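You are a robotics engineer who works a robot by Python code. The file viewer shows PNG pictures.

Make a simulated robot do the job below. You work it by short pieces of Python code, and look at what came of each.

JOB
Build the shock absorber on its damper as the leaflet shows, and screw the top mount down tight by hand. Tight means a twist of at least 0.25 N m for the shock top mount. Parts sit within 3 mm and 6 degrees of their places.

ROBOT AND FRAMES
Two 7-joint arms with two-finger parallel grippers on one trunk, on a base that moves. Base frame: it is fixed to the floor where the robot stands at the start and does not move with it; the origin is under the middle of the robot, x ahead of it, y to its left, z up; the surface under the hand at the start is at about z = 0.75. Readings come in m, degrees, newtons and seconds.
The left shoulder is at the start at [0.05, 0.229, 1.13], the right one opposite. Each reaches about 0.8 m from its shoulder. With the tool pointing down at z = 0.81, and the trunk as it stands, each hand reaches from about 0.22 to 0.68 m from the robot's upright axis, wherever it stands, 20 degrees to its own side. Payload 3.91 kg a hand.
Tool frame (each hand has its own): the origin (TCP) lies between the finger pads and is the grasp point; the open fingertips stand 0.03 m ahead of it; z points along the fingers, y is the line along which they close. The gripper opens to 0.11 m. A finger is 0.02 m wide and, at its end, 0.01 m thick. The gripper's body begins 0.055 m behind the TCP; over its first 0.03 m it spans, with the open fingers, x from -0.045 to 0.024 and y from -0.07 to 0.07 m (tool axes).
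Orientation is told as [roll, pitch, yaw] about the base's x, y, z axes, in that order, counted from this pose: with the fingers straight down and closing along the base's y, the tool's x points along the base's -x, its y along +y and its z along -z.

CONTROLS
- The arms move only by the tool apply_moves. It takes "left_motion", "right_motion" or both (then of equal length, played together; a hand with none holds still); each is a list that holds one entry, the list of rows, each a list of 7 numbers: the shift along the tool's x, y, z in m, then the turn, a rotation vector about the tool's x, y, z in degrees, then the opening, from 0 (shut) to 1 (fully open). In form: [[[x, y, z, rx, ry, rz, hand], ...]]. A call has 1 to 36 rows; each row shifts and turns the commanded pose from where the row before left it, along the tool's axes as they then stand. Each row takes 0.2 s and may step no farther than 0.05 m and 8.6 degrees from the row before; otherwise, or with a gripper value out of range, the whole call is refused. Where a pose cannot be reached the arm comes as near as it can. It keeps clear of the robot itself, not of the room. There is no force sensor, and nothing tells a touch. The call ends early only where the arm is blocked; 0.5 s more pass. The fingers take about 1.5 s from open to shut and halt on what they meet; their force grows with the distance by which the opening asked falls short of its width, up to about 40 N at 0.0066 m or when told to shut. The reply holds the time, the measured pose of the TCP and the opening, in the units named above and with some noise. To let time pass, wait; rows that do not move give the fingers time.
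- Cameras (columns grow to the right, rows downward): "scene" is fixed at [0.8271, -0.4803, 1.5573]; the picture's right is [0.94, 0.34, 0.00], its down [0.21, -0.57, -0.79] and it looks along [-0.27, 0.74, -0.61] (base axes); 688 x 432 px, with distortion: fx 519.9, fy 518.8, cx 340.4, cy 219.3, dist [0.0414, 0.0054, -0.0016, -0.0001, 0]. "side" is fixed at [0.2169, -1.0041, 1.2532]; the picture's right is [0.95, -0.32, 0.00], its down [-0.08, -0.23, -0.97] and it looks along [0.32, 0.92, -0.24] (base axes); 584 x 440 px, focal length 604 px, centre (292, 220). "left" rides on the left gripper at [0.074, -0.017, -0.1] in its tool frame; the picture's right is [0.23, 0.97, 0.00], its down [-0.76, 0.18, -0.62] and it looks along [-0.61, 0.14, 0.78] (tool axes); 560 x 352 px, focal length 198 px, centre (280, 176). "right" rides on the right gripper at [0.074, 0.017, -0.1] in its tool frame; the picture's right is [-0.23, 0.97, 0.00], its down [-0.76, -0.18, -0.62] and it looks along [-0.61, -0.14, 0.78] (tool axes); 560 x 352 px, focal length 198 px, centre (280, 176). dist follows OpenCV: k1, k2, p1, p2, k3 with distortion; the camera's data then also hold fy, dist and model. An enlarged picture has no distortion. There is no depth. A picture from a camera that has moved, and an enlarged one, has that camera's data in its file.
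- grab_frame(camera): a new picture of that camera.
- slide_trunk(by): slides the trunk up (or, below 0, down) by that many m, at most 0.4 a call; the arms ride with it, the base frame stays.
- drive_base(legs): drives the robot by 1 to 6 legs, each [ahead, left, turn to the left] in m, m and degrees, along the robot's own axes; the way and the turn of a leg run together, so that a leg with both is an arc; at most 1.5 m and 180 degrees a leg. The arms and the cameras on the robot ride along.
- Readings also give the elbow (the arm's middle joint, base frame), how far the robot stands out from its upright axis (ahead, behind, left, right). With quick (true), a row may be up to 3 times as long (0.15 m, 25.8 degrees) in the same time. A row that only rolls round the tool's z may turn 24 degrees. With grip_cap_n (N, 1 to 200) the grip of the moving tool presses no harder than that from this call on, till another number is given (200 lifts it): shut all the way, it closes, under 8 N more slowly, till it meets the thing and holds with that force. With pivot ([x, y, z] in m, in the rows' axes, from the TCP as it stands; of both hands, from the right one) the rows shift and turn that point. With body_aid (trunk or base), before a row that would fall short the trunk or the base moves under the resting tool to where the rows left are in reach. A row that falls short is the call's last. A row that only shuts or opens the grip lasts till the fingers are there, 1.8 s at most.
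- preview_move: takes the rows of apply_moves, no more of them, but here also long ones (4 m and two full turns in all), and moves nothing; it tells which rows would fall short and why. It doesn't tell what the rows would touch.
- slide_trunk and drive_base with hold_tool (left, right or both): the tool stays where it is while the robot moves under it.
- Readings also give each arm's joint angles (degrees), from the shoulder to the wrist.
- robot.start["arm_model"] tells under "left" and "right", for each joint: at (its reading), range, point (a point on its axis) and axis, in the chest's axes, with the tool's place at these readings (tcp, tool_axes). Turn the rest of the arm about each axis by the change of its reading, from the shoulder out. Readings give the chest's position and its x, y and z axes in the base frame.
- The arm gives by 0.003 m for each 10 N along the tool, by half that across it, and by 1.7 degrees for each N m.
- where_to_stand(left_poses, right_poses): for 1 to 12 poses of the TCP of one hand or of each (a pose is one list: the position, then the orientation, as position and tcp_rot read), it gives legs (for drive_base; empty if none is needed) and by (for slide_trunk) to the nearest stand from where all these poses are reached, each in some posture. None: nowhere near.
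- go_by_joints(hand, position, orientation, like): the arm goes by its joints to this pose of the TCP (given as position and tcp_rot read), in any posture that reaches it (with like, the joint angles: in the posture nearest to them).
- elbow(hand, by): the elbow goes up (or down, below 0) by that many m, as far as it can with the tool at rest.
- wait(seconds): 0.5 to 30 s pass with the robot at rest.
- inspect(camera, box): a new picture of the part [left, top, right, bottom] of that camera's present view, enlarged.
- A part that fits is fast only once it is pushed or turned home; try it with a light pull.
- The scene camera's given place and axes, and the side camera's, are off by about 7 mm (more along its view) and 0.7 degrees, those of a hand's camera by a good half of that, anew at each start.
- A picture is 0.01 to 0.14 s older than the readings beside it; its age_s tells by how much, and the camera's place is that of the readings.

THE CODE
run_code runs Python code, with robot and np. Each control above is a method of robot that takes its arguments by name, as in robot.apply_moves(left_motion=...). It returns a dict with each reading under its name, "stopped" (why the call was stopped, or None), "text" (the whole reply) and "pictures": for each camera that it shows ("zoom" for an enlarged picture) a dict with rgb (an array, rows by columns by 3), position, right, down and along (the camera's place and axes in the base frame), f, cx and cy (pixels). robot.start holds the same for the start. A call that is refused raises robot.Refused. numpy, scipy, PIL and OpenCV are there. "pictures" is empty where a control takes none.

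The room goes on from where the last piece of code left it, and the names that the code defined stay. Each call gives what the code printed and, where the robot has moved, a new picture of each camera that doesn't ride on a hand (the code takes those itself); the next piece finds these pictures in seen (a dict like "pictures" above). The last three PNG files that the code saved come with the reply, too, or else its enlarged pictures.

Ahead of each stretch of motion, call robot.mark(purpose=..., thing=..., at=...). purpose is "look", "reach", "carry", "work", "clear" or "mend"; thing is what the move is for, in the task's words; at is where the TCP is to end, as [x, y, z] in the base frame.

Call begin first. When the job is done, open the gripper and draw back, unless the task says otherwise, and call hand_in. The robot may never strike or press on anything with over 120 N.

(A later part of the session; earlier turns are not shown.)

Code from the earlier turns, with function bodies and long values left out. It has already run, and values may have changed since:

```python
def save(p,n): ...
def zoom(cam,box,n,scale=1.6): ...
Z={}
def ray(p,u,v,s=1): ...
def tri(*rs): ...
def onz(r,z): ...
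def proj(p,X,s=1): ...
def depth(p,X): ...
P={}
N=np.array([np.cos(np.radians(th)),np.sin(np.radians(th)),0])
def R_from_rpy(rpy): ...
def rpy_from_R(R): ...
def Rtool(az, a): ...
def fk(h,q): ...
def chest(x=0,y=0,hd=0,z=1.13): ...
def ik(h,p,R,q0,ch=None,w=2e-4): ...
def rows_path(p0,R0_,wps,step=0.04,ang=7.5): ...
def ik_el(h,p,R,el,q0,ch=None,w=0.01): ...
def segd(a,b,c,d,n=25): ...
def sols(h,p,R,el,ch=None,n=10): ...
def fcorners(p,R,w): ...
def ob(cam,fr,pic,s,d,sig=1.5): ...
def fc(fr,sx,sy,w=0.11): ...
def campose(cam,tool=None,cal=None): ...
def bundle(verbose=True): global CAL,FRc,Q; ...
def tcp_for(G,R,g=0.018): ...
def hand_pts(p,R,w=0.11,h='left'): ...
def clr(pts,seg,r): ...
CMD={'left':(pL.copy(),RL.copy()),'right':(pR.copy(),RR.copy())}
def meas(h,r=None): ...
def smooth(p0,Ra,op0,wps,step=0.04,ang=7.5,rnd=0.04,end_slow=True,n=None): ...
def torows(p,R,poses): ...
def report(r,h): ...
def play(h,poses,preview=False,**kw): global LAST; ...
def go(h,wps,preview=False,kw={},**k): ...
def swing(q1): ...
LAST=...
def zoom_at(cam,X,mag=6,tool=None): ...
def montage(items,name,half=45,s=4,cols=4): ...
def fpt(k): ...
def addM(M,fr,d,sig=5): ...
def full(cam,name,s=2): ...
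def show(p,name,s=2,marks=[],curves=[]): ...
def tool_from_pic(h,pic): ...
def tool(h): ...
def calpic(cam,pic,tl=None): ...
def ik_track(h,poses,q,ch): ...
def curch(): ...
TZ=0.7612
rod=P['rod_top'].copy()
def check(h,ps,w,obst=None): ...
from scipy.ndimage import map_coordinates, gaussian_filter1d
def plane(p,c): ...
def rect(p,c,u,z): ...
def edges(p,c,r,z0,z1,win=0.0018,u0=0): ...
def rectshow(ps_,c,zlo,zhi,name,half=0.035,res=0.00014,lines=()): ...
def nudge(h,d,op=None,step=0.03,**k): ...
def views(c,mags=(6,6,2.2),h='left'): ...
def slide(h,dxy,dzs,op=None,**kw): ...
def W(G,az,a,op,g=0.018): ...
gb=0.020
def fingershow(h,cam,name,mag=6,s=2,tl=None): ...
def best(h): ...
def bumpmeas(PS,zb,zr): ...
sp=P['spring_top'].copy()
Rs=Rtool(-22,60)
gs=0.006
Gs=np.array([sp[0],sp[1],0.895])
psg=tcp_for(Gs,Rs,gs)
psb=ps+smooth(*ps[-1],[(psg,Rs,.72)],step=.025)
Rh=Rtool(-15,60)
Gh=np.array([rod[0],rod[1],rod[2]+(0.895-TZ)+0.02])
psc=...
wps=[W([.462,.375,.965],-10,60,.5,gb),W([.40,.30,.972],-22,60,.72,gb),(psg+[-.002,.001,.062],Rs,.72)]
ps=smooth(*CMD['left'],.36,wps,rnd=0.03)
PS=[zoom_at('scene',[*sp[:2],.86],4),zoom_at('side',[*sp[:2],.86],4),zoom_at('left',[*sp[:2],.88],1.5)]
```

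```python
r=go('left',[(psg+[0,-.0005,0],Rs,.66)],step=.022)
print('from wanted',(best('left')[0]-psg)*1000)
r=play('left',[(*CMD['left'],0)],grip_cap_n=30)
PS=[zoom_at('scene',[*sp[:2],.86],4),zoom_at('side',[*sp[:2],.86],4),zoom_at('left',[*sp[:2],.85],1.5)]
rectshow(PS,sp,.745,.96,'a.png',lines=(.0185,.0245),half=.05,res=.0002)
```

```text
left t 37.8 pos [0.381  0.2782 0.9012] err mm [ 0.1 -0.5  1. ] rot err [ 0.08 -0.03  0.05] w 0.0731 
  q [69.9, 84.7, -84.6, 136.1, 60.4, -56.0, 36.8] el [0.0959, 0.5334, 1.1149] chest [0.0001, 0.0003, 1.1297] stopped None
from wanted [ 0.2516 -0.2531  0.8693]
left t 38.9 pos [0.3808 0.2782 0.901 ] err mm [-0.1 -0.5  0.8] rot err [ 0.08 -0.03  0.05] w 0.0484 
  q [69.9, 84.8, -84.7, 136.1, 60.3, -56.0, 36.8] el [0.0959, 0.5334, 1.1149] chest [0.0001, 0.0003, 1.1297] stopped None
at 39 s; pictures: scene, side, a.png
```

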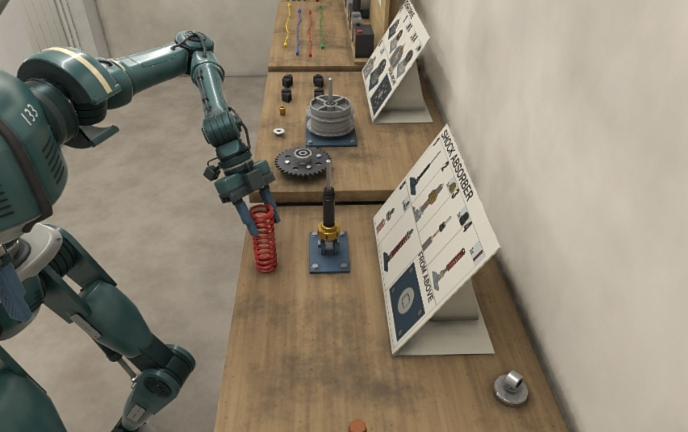

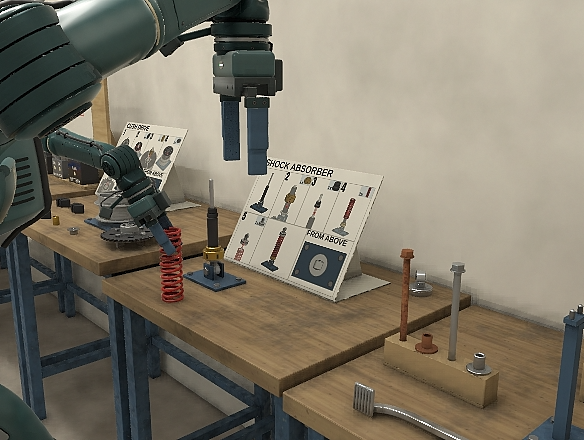

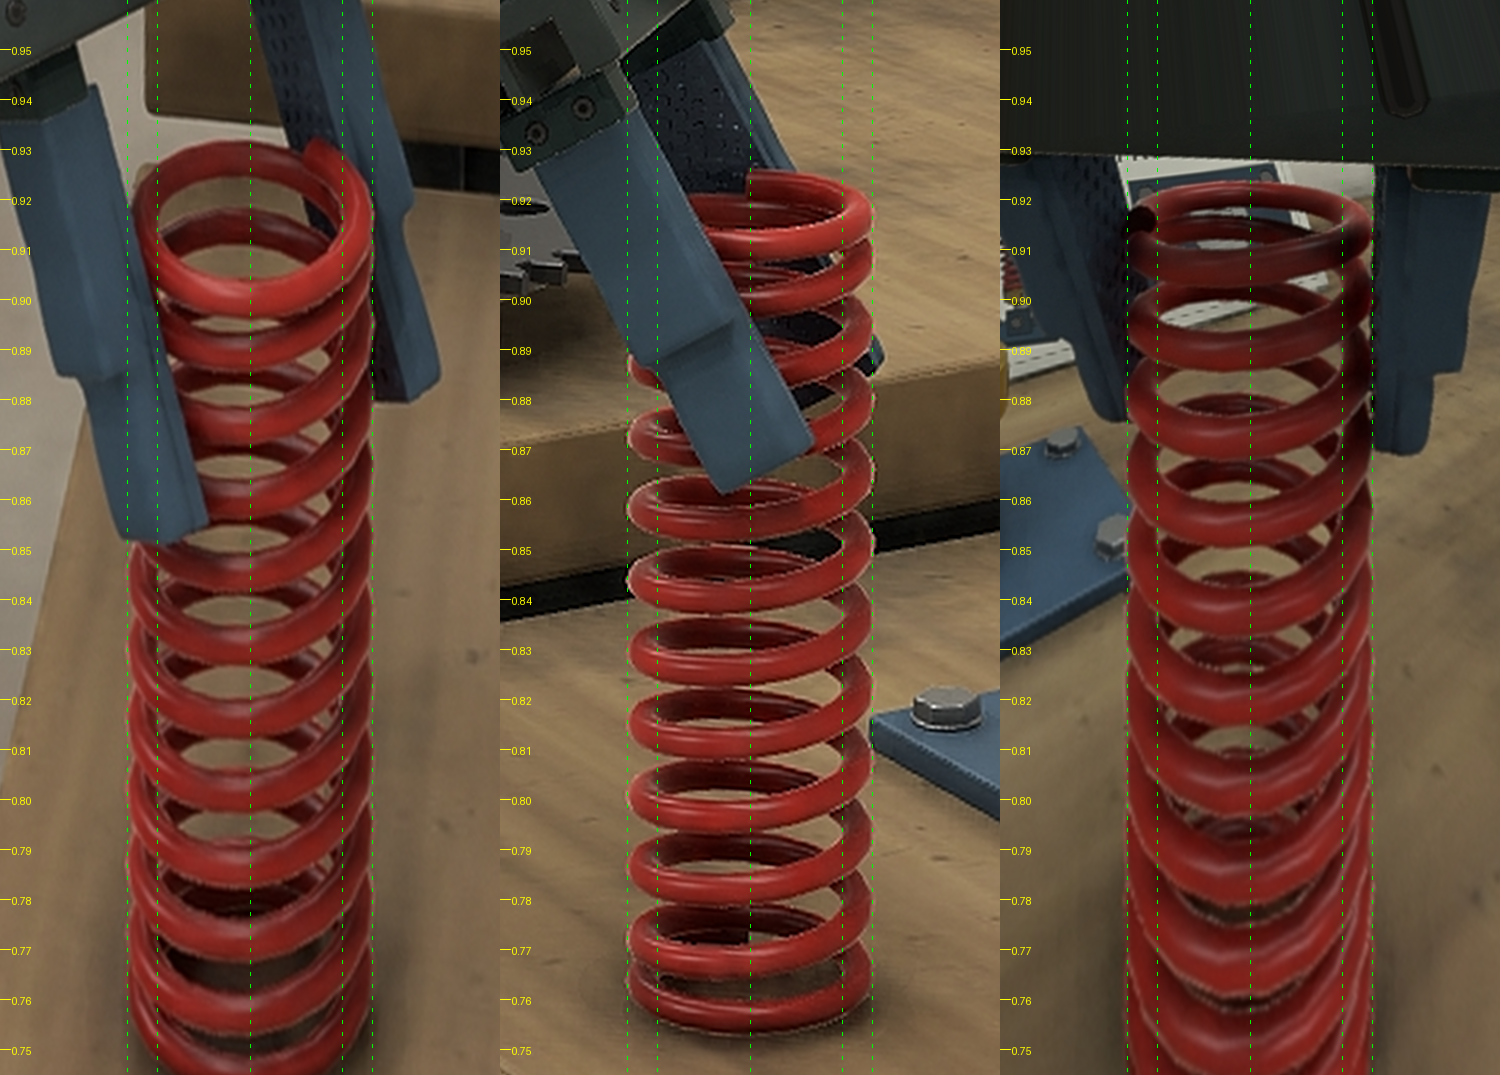

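```python
p0=CMD['left'][0]
psc=smooth(*CMD['left'],0,[(p0+[0.01,0.008,.2],Rs,0),(tcp_for(Gh+[-.05,-.04,.015],Rh,gs),Rh,0),(tcp_for(Gh+[0,0,.01],Rh,gs),Rh,0),(tcp_for(Gh,Rh,gs),Rh,0)],step=.035)
robot.mark(purpose='carry',thing='spring',at=tcp_for([rod[0],rod[1],.838+.895-TZ],Rh,gs).tolist())
r=play('left',psc)
PS=[zoom_at('scene',[*rod[:2],1.08],3.5),zoom_at('side',[*rod[:2],1.08],4),zoom_at('left',[*rod[:2],1.08],1.3)]
rectshow(PS,rod,.985,1.20,'a.png',lines=(.0185,.0245),half=.05,res=.0002)
```

```text
left t 42.5 pos [0.4949 0.3715 1.1679] err mm [ 1.4 -0.   0.7] rot err [-0.06  0.12 -0.05] w 0.0484 
  q [96.6, 67.2, -60.4, 96.0, 89.0, -96.2, 13.8] el [0.1832, 0.5075, 1.1592] chest [-0.0002, 0.0016, 1.1327] stopped None
at 43 s; pictures: scene, side, a.png
```

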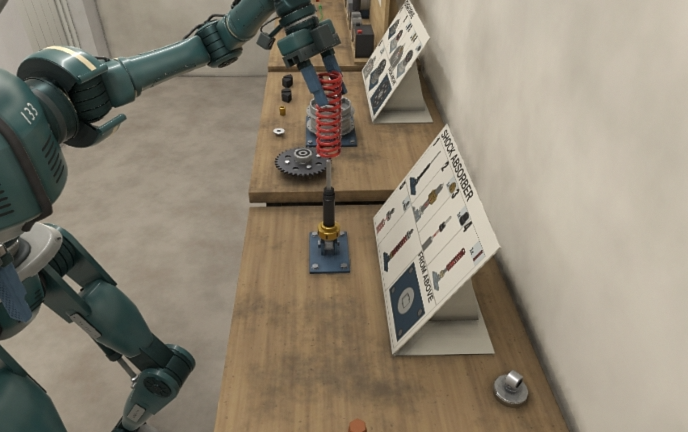

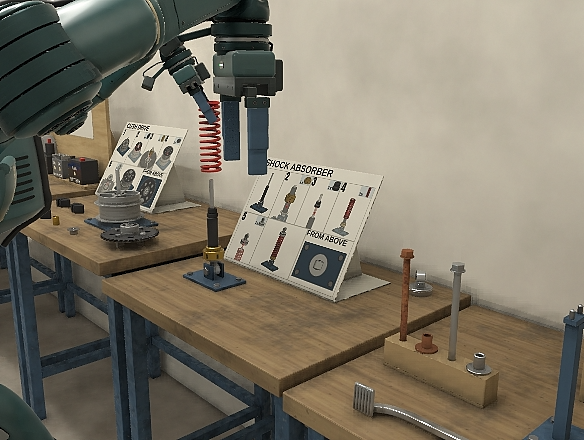

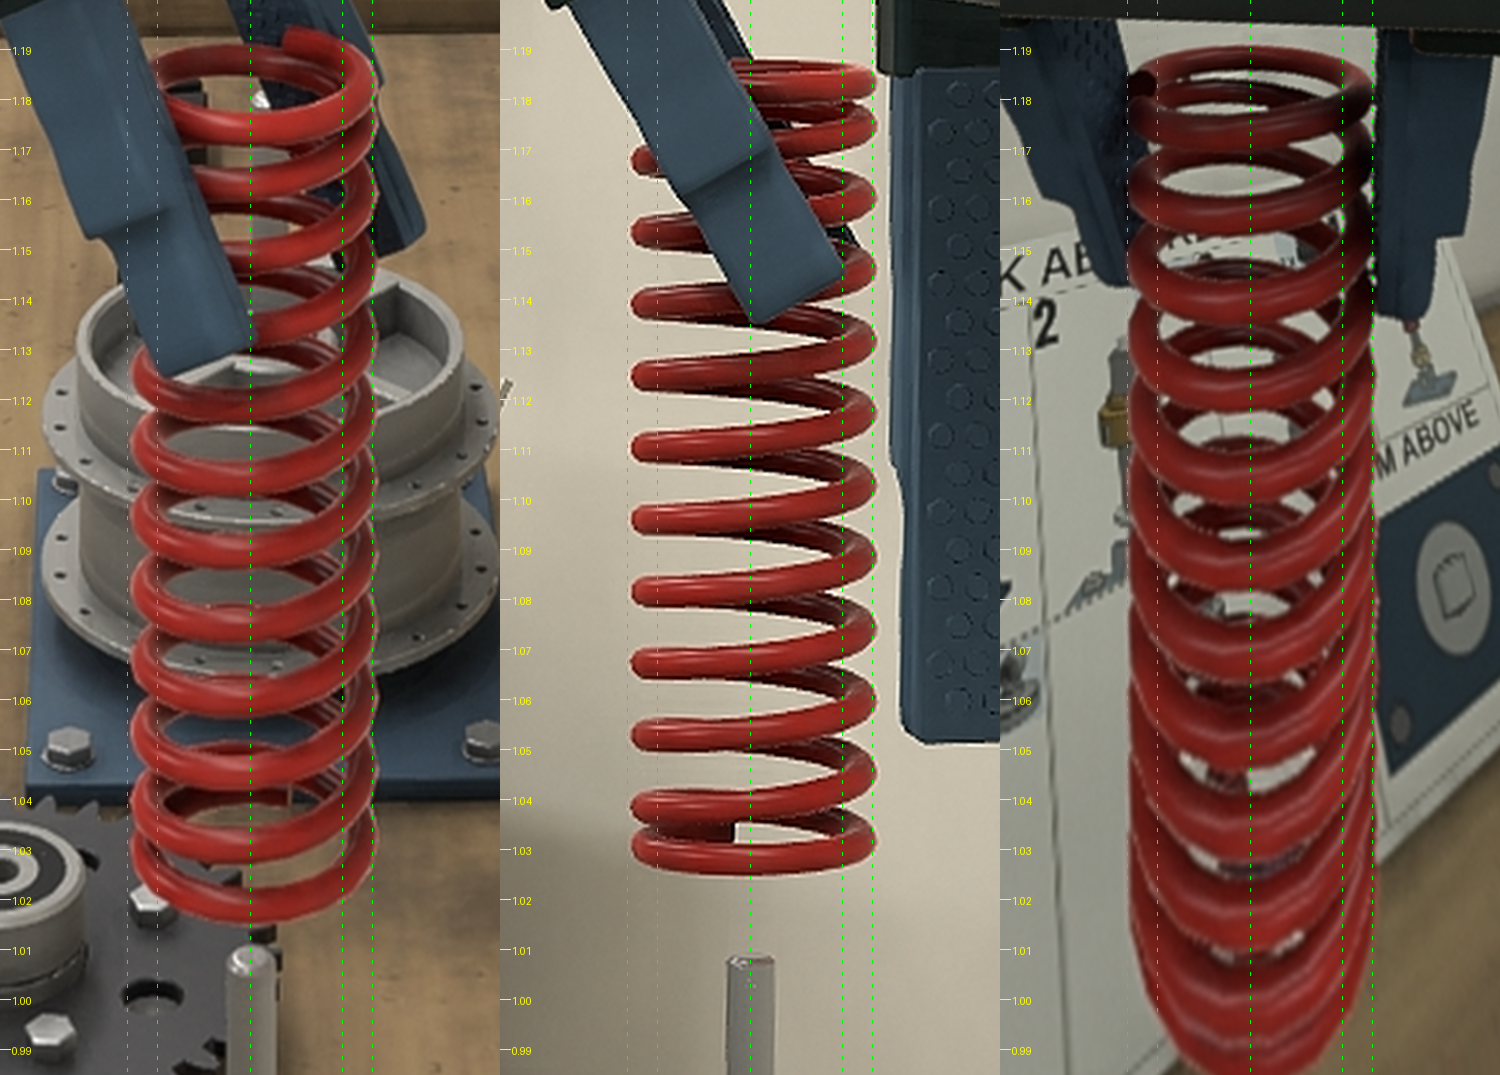

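```python
r=slide('left',(.0003,0),[.008,.016,.022,.024,.024,.024,.022,.018,.011,.006])
def springmeas(p,z0,z1):
    u=np.arange(-.032,.032,.00005);I=rect(p,rod,u,np.arange(z0,z1,.0002))
    red=(I[...,0]-0.5*(I[...,1]+I[...,2]))/(I.sum(2)/3+10)
    m=gaussian_filter1d(np.percentile(red,92,axis=0),2);th=(np.median(m[np.abs(u)<.02])+0.3)/2
    i=np.where(m>th)[0];return np.array([(u[i[0]]+u[i[-1]])/2,(u[i[-1]]-u[i[0]])/2])*1000
PS=[zoom_at('scene',[*rod[:2],.86]),zoom_at('side',[*rod[:2],.86]),zoom_at('left',[*rod[:2],.87],2.5)]
rectshow(PS,rod,.80,.92,'a.png',lines=(.0175,.0245))
for p in PS: print(plane(p,rod)[0],'spring',springmeas(p,.857,.885),'collar',np.array(edges(p,rod,.0248,.824,.835)[:2])*1000)
```

```text
left t 44.8 pos [0.4933 0.3728 0.9909] err mm [-0.5  1.3 -1.3] rot err [-0.06  0.12 -0.05] w 0.0484 
  q [75.1, 77.6, -68.8, 108.2, 81.0, -68.4, 16.0] el [0.1324, 0.5263, 1.1222] chest [0.0005, -0.0001, 1.1333] stopped None
[0.9297 0.3683 0.    ] spring [ 0.15 24.1 ] collar [ 0.045  24.8357]
[ 0.9808 -0.1949  0.    ] spring [-0.475 23.725] collar [-0.2699 25.036 ]
[-0.093  -0.9957  0.    ] spring [-0.45 24.45] collar [-0.2003 24.5689]
at 45 s; pictures: scene, side, a.png
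```

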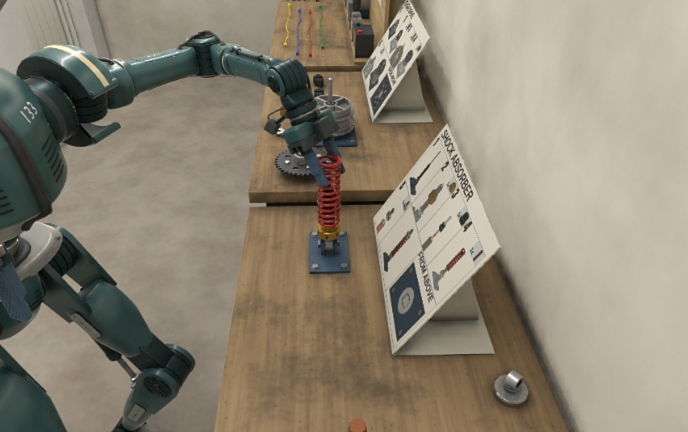

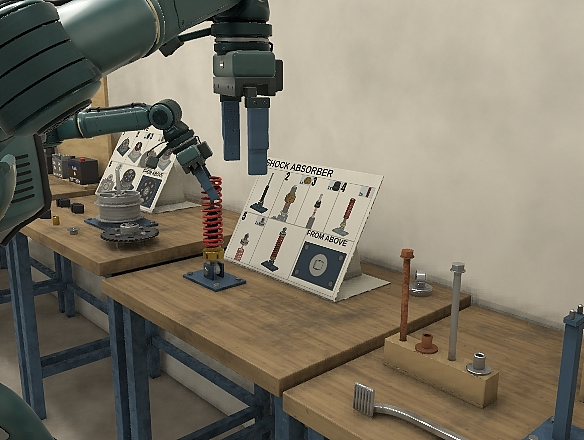

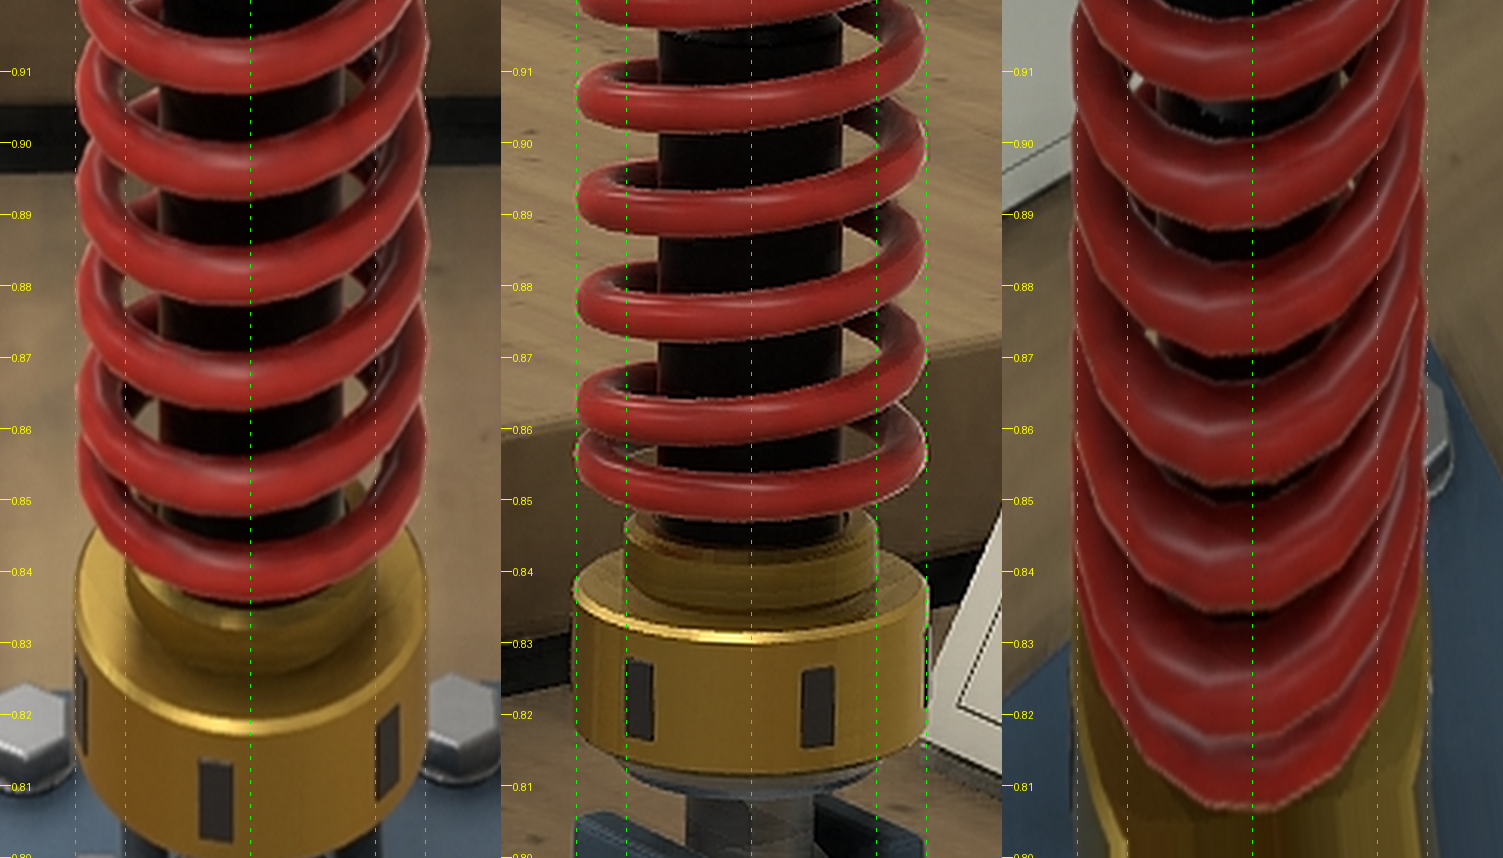

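```python
r=slide('left',(.0001,-.0002),[.003,.004,.004,.003,.0012])
PS=[zoom_at('scene',[*rod[:2],.92],3.5),zoom_at('side',[*rod[:2],.92],4),zoom_at('left',[*rod[:2],.92],1.3)]
rectshow(PS,rod,.80,1.025,'a.png',lines=(.0245,),half=.05,res=.0002)
Z['mt2_c']=zoom_at('scene',P['mount_eye']);Z['mt2_s']=zoom_at('side',P['mount_eye'])
rectshow([Z['mt2_c'],Z['mt2_s']],P['mount_disc'],.72,.84,'b.png',lines=(.028,),half=.045,res=.00013)
```

```text
left t 46.1 pos [0.494  0.3707 0.9792] err mm [ 0.1 -0.6  2.2] rot err [ 0.22  0.15 -0.  ] w 0.0484 
  q [73.5, 77.4, -69.5, 108.3, 79.7, -66.6, 16.5] el [0.1333, 0.5284, 1.1183] chest [0.0001, -0.0003, 1.1334] stopped None
at 46 s; pictures: scene, side, a.png, b.png
```

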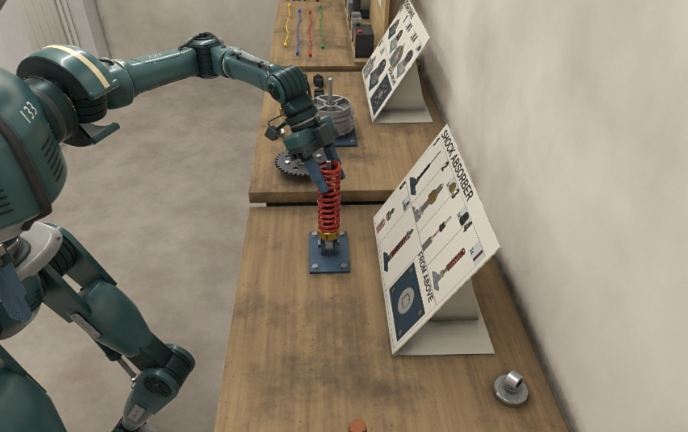

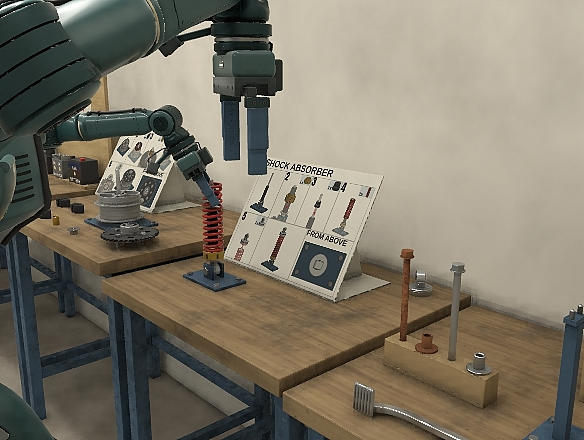

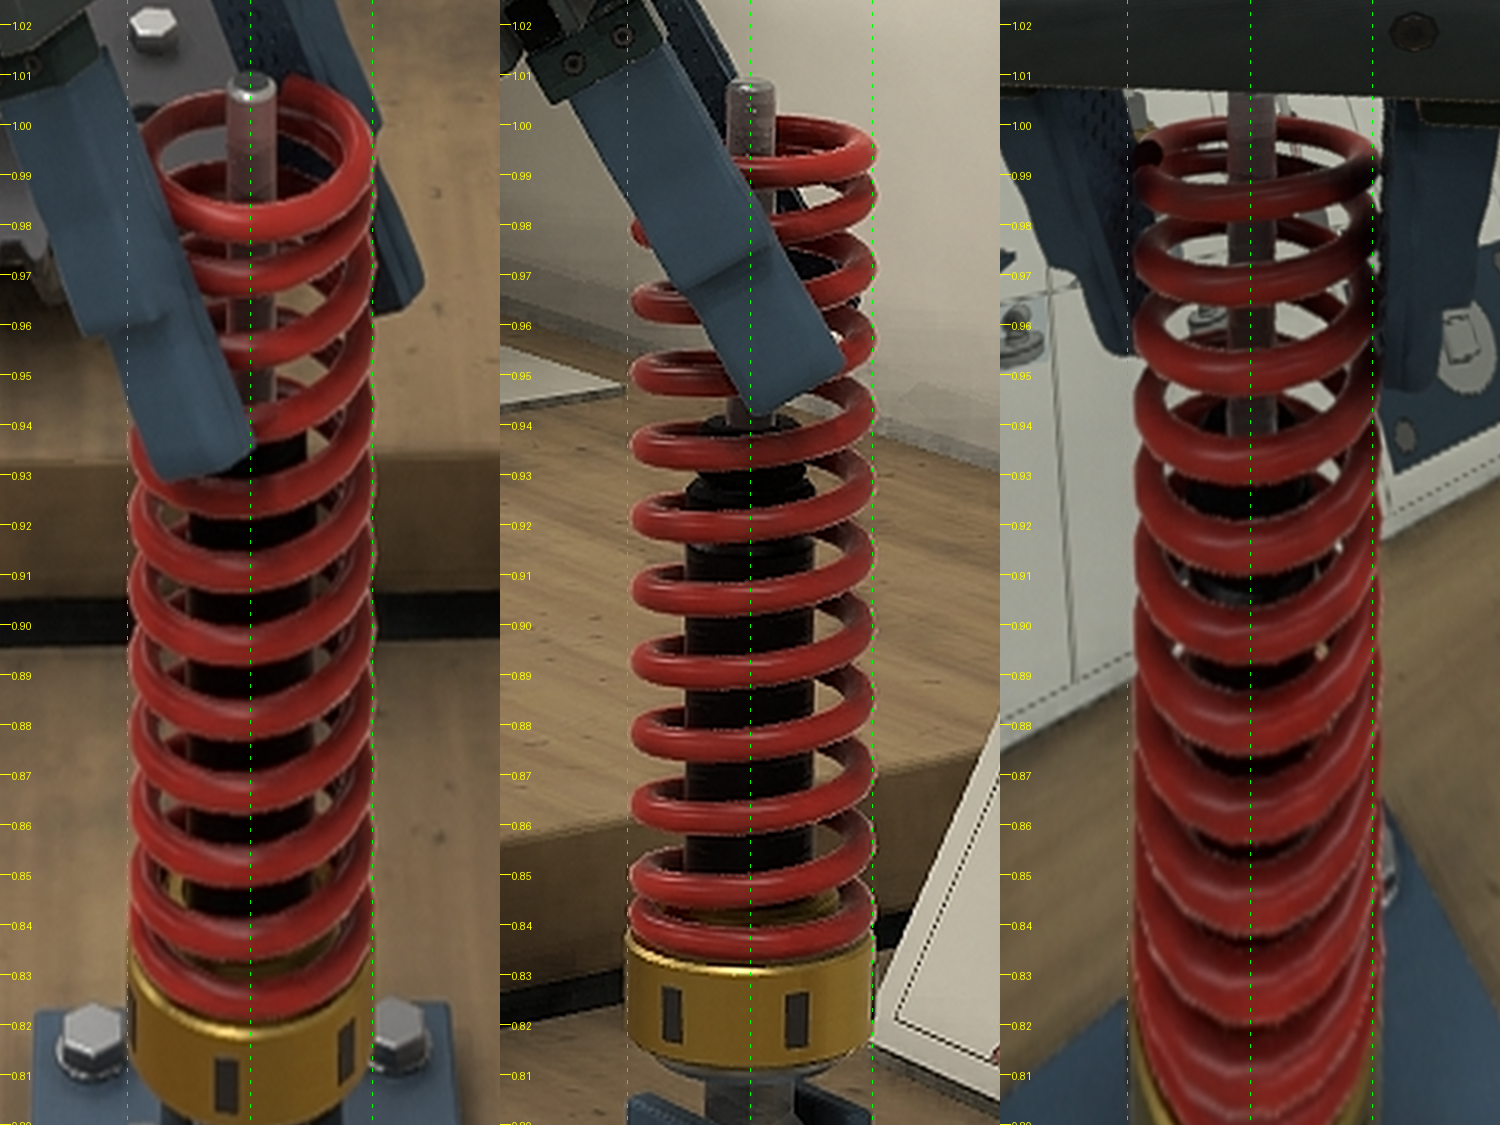

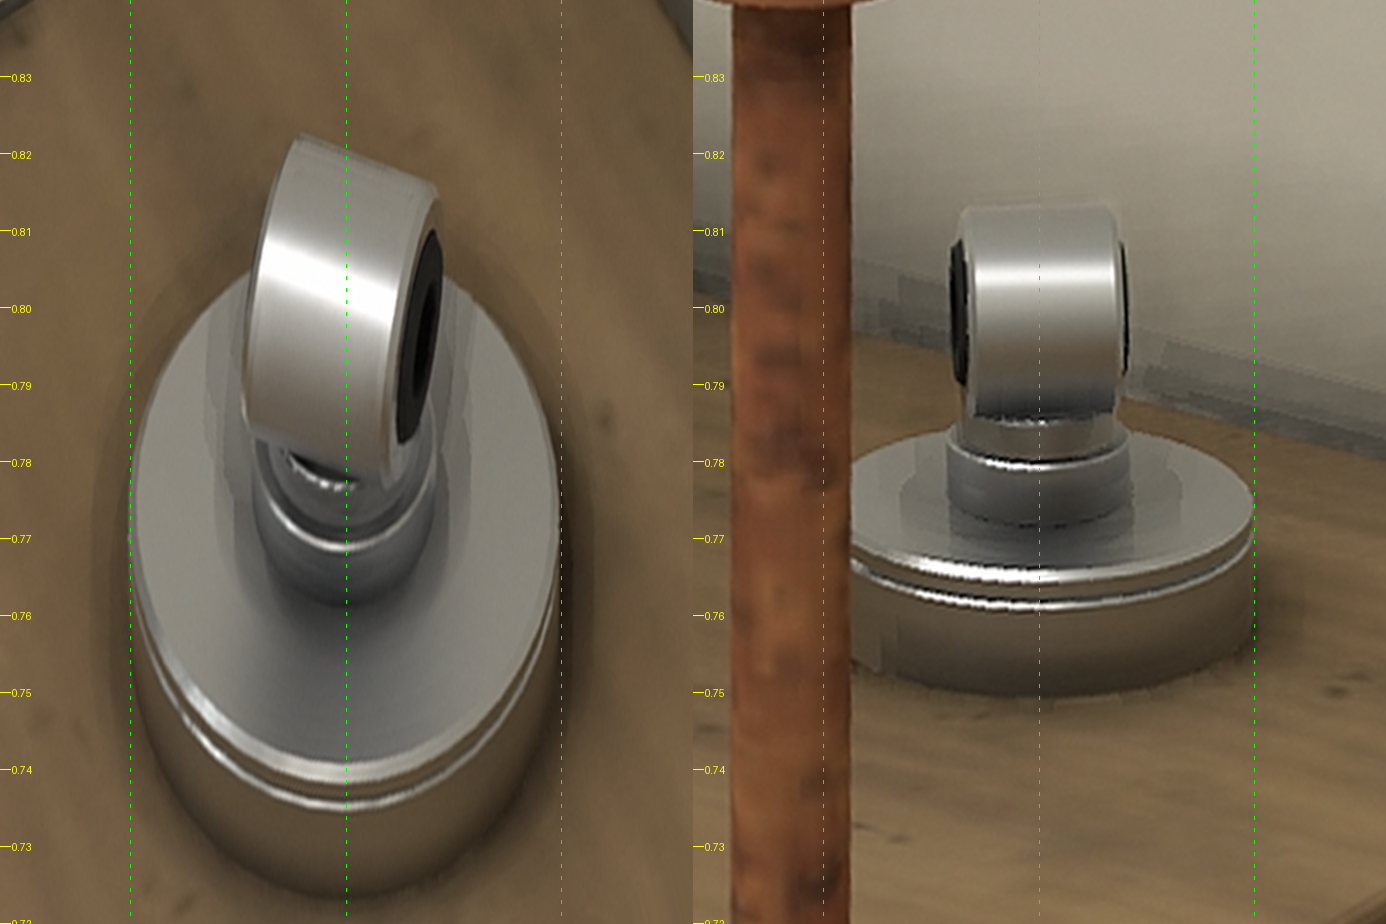

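```python
a=calpic('scene',robot.inspect(camera='scene',box=[0,210,260,432])['pictures']['zoom']);b=calpic('side',robot.inspect(camera='side',box=[0,120,330,440])['pictures']['zoom'])
def circ(c,r,n=90): t=np.linspace(0,2*np.pi,n);return np.array(c)+np.c_[r*np.cos(t),r*np.sin(t),0*t]
show(a,'a.png',2,curves=[circ([0,0,0.],.3),circ([0,0,0.8],.2)]);show(b,'b.png',2,curves=[circ([0,0,0.5],.25),circ([0,0,0.8],.2)])
Z['leg_c']=a;Z['leg_s']=b
mt=P['mount_eye']
for d in (0,0.02,0.04,0.06):
    print(d,robot.where_to_stand(right_poses=[[mt[0]+d*N[0],mt[1]+d*N[1],0.815,0,0,63],[rod[0],rod[1],1.05,0,0,63]])['text'].replace('\n',' '))
print(LAST['text'])
```

```text
0 legs: [[0.15, 0.15, 0.0], [0.0, 0.0, 60.0]] by: -0.1
0.02 legs: [[0.15, 0.15, 0.0], [0.0, 0.0, 60.0]] by: -0.1
0.04 legs: None by: None
0.06 legs: None by: None
time_s: 46.1
left_position: [0.494, 0.3707, 0.9792]
left_tcp_rot: [0.2, -29.8, -15.1]
left_width: 0.0484
left_joint angles: [73.5, 77.4, -69.5, 108.3, 79.7, -66.6, 16.5]
left_elbow: [0.1333, 0.5284, 1.1183]
right_position: [0.4011, -0.3015, 1.1706]
right_tcp_rot: [0.0, 0.0, 0.0]
right_width: 0.1098
right_joint angles: [132.3, 58.1, -102.5, 99.7, -63.7, 109.4, -136.4]
right_elbow: [0.187, -0.4794, 1.2528]
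left joints allow a turn about the tool's z of: [180.0, -150.0]
trunk travel left (down, up): [-0.354, 0.149]
robot x, y, heading: [0.0013, -0.0031, 0.0]
stands out: [0.525, 0.295, 0.591, 0.548]
chest position: [0.0001, -0.0003, 1.1334]
chest axes: [[1.0, 0.0001, 0.0], [-0.0001, 1.0, -0.0001], [0.0, 0.0001, 1.0]]
at 46 s; pictures: scene, side, a.png, b.png
```

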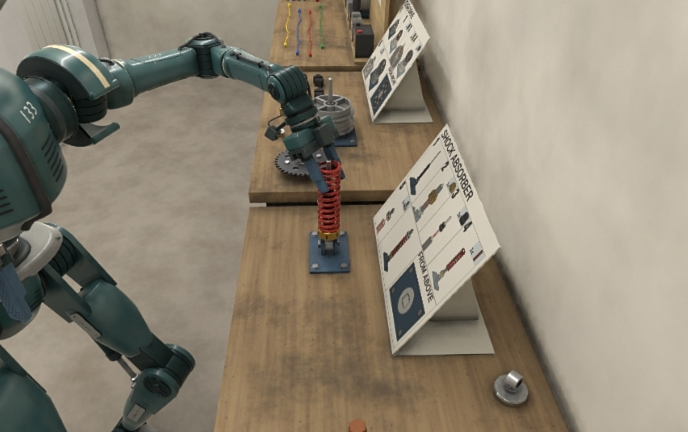

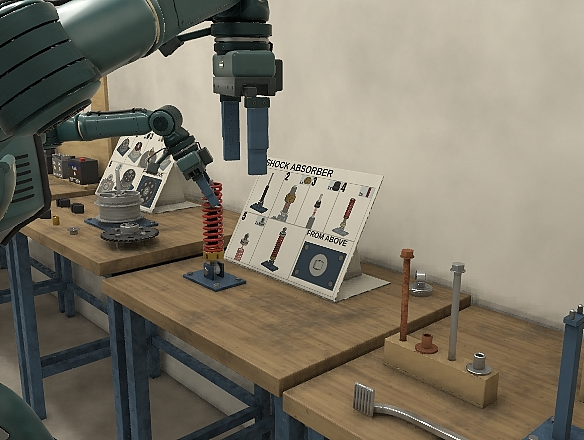

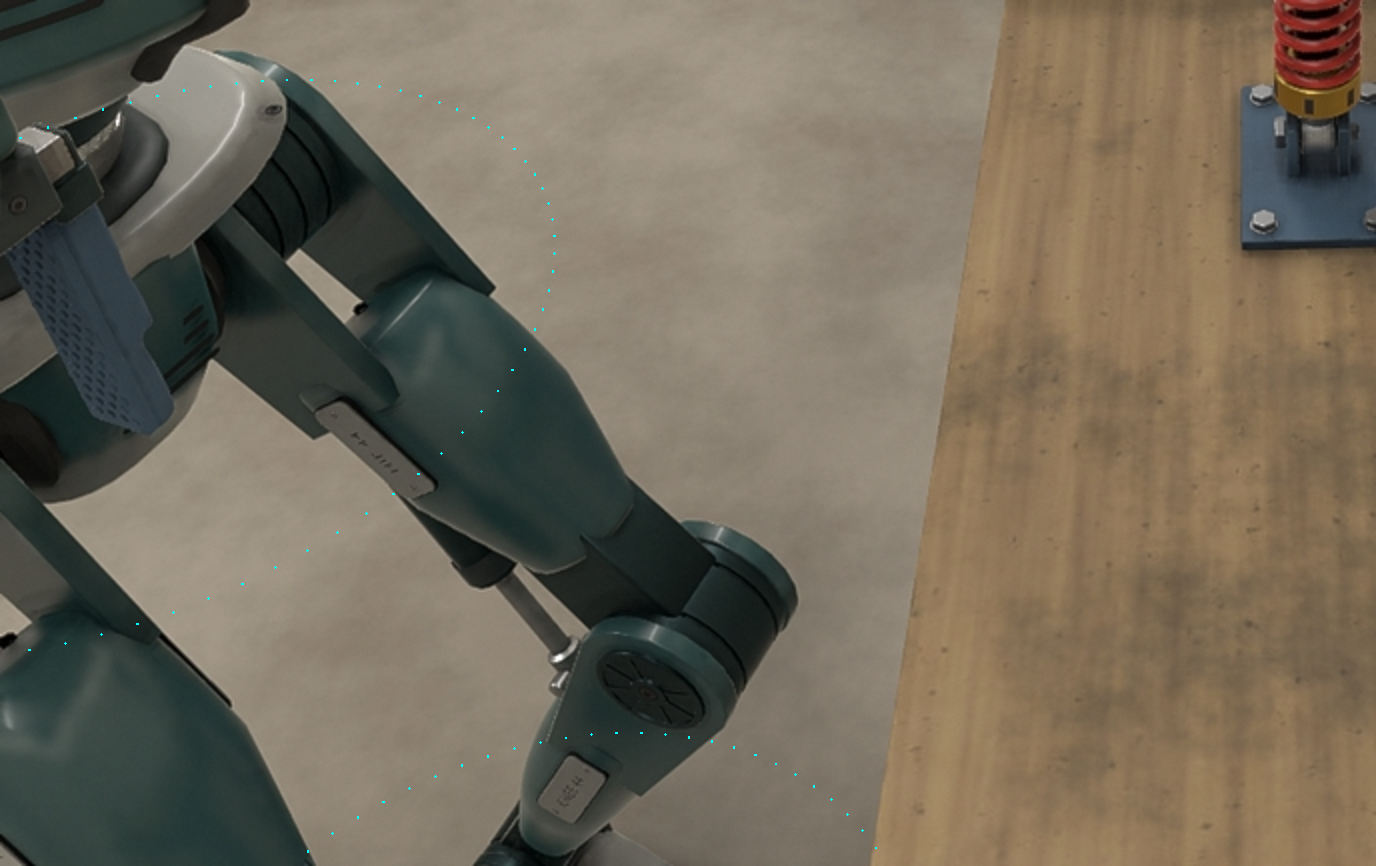

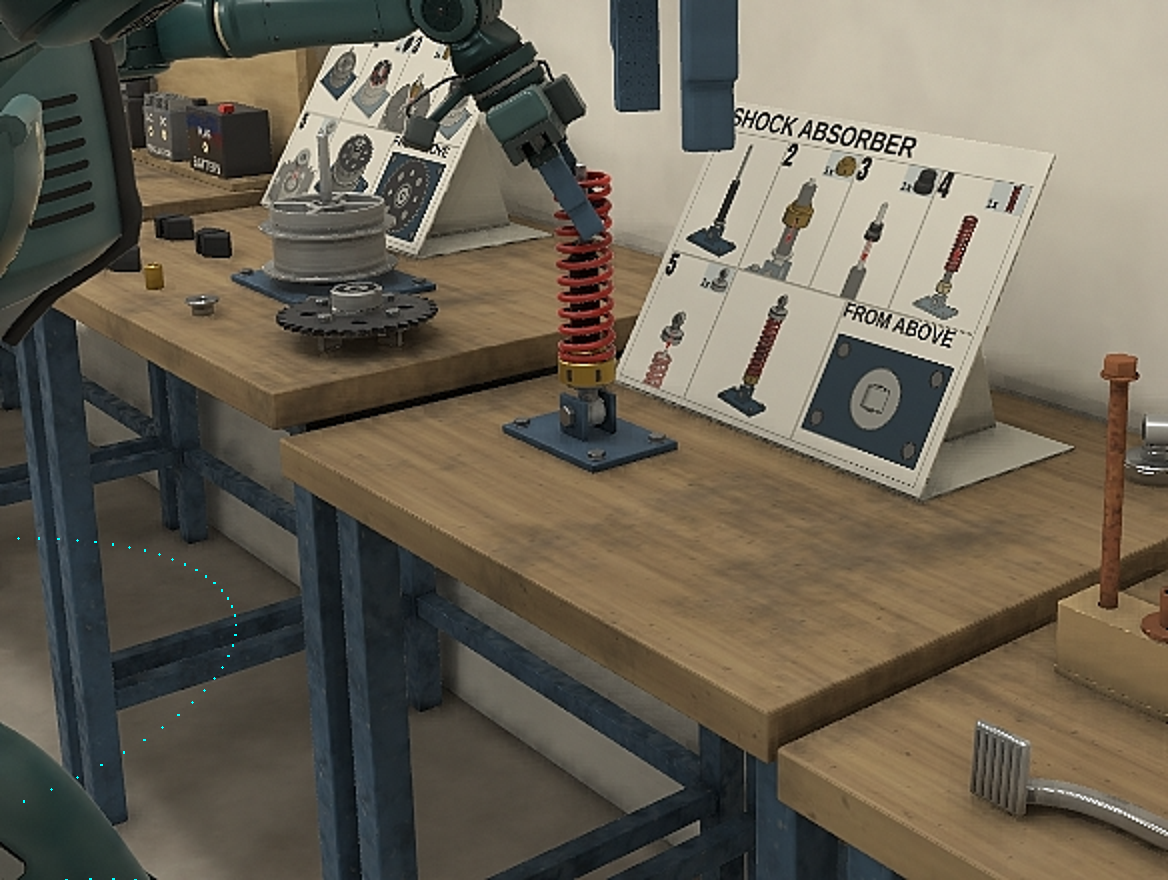

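```python
p,R=CMD['left'];parkL=np.array([0.34,0.42,1.11])
robot.mark(purpose='clear',thing='spring',at=parkL.tolist())
r=play('left',[(p,R,.62)])
r=go('left',[(p-0.075*R[:,2],R,.75),(parkL,R,.75)])
PS=[zoom_at('scene',[*rod[:2],.92],3.5),zoom_at('side',[*rod[:2],.92],4),zoom_at('left',[*rod[:2],.92],2)]
rectshow(PS,rod,.80,1.025,'a.png',lines=(.0245,),half=.05,res=.0002)
for p in PS: print(plane(p,rod)[0],'spring top',springmeas(p,.965,.995),'bottom',springmeas(p,.845,.875),'rod',np.array(edges(p,rod,.005,1.002,1.005)[:2])*1000)
```

```text
left t 47.3 pos [0.4944 0.3712 0.9784] err mm [ 0.5 -0.1  1.4] rot err [ 0.14  0.17 -0.05] w 0.0685 
  q [73.4, 77.4, -69.6, 108.3, 79.7, -66.4, 16.5] el [0.1346, 0.5263, 1.1164] chest [0.0001, -0.0004, 1.1333] stopped None
left t 49.2 pos [0.3386 0.4228 1.1106] err mm [-1.4  2.8  0.6] rot err [ 0.17 -0.05 -0.1 ] w 0.0821 
  q [83.1, 104.7, -53.5, 122.9, 104.7, -83.8, 7.0] el [-0.011, 0.531, 1.1501] chest [-0.0006, -0.0004, 1.1293] stopped None
[0.9297 0.3683 0.    ] spring top [-0.15 24.5 ] bottom [ 0.2  23.95] rod [0.69   5.5999]
[ 0.9808 -0.1949  0.    ] spring top [ 0.525 23.875] bottom [ 0.375 23.725] rod [0.165 4.835]
[-0.2162 -0.9764  0.    ] spring top [-2.925 26.825] bottom [ 0.05 23.75] rod [-0.7948  4.8042]
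at 49 s; pictures: scene, side, a.png
```

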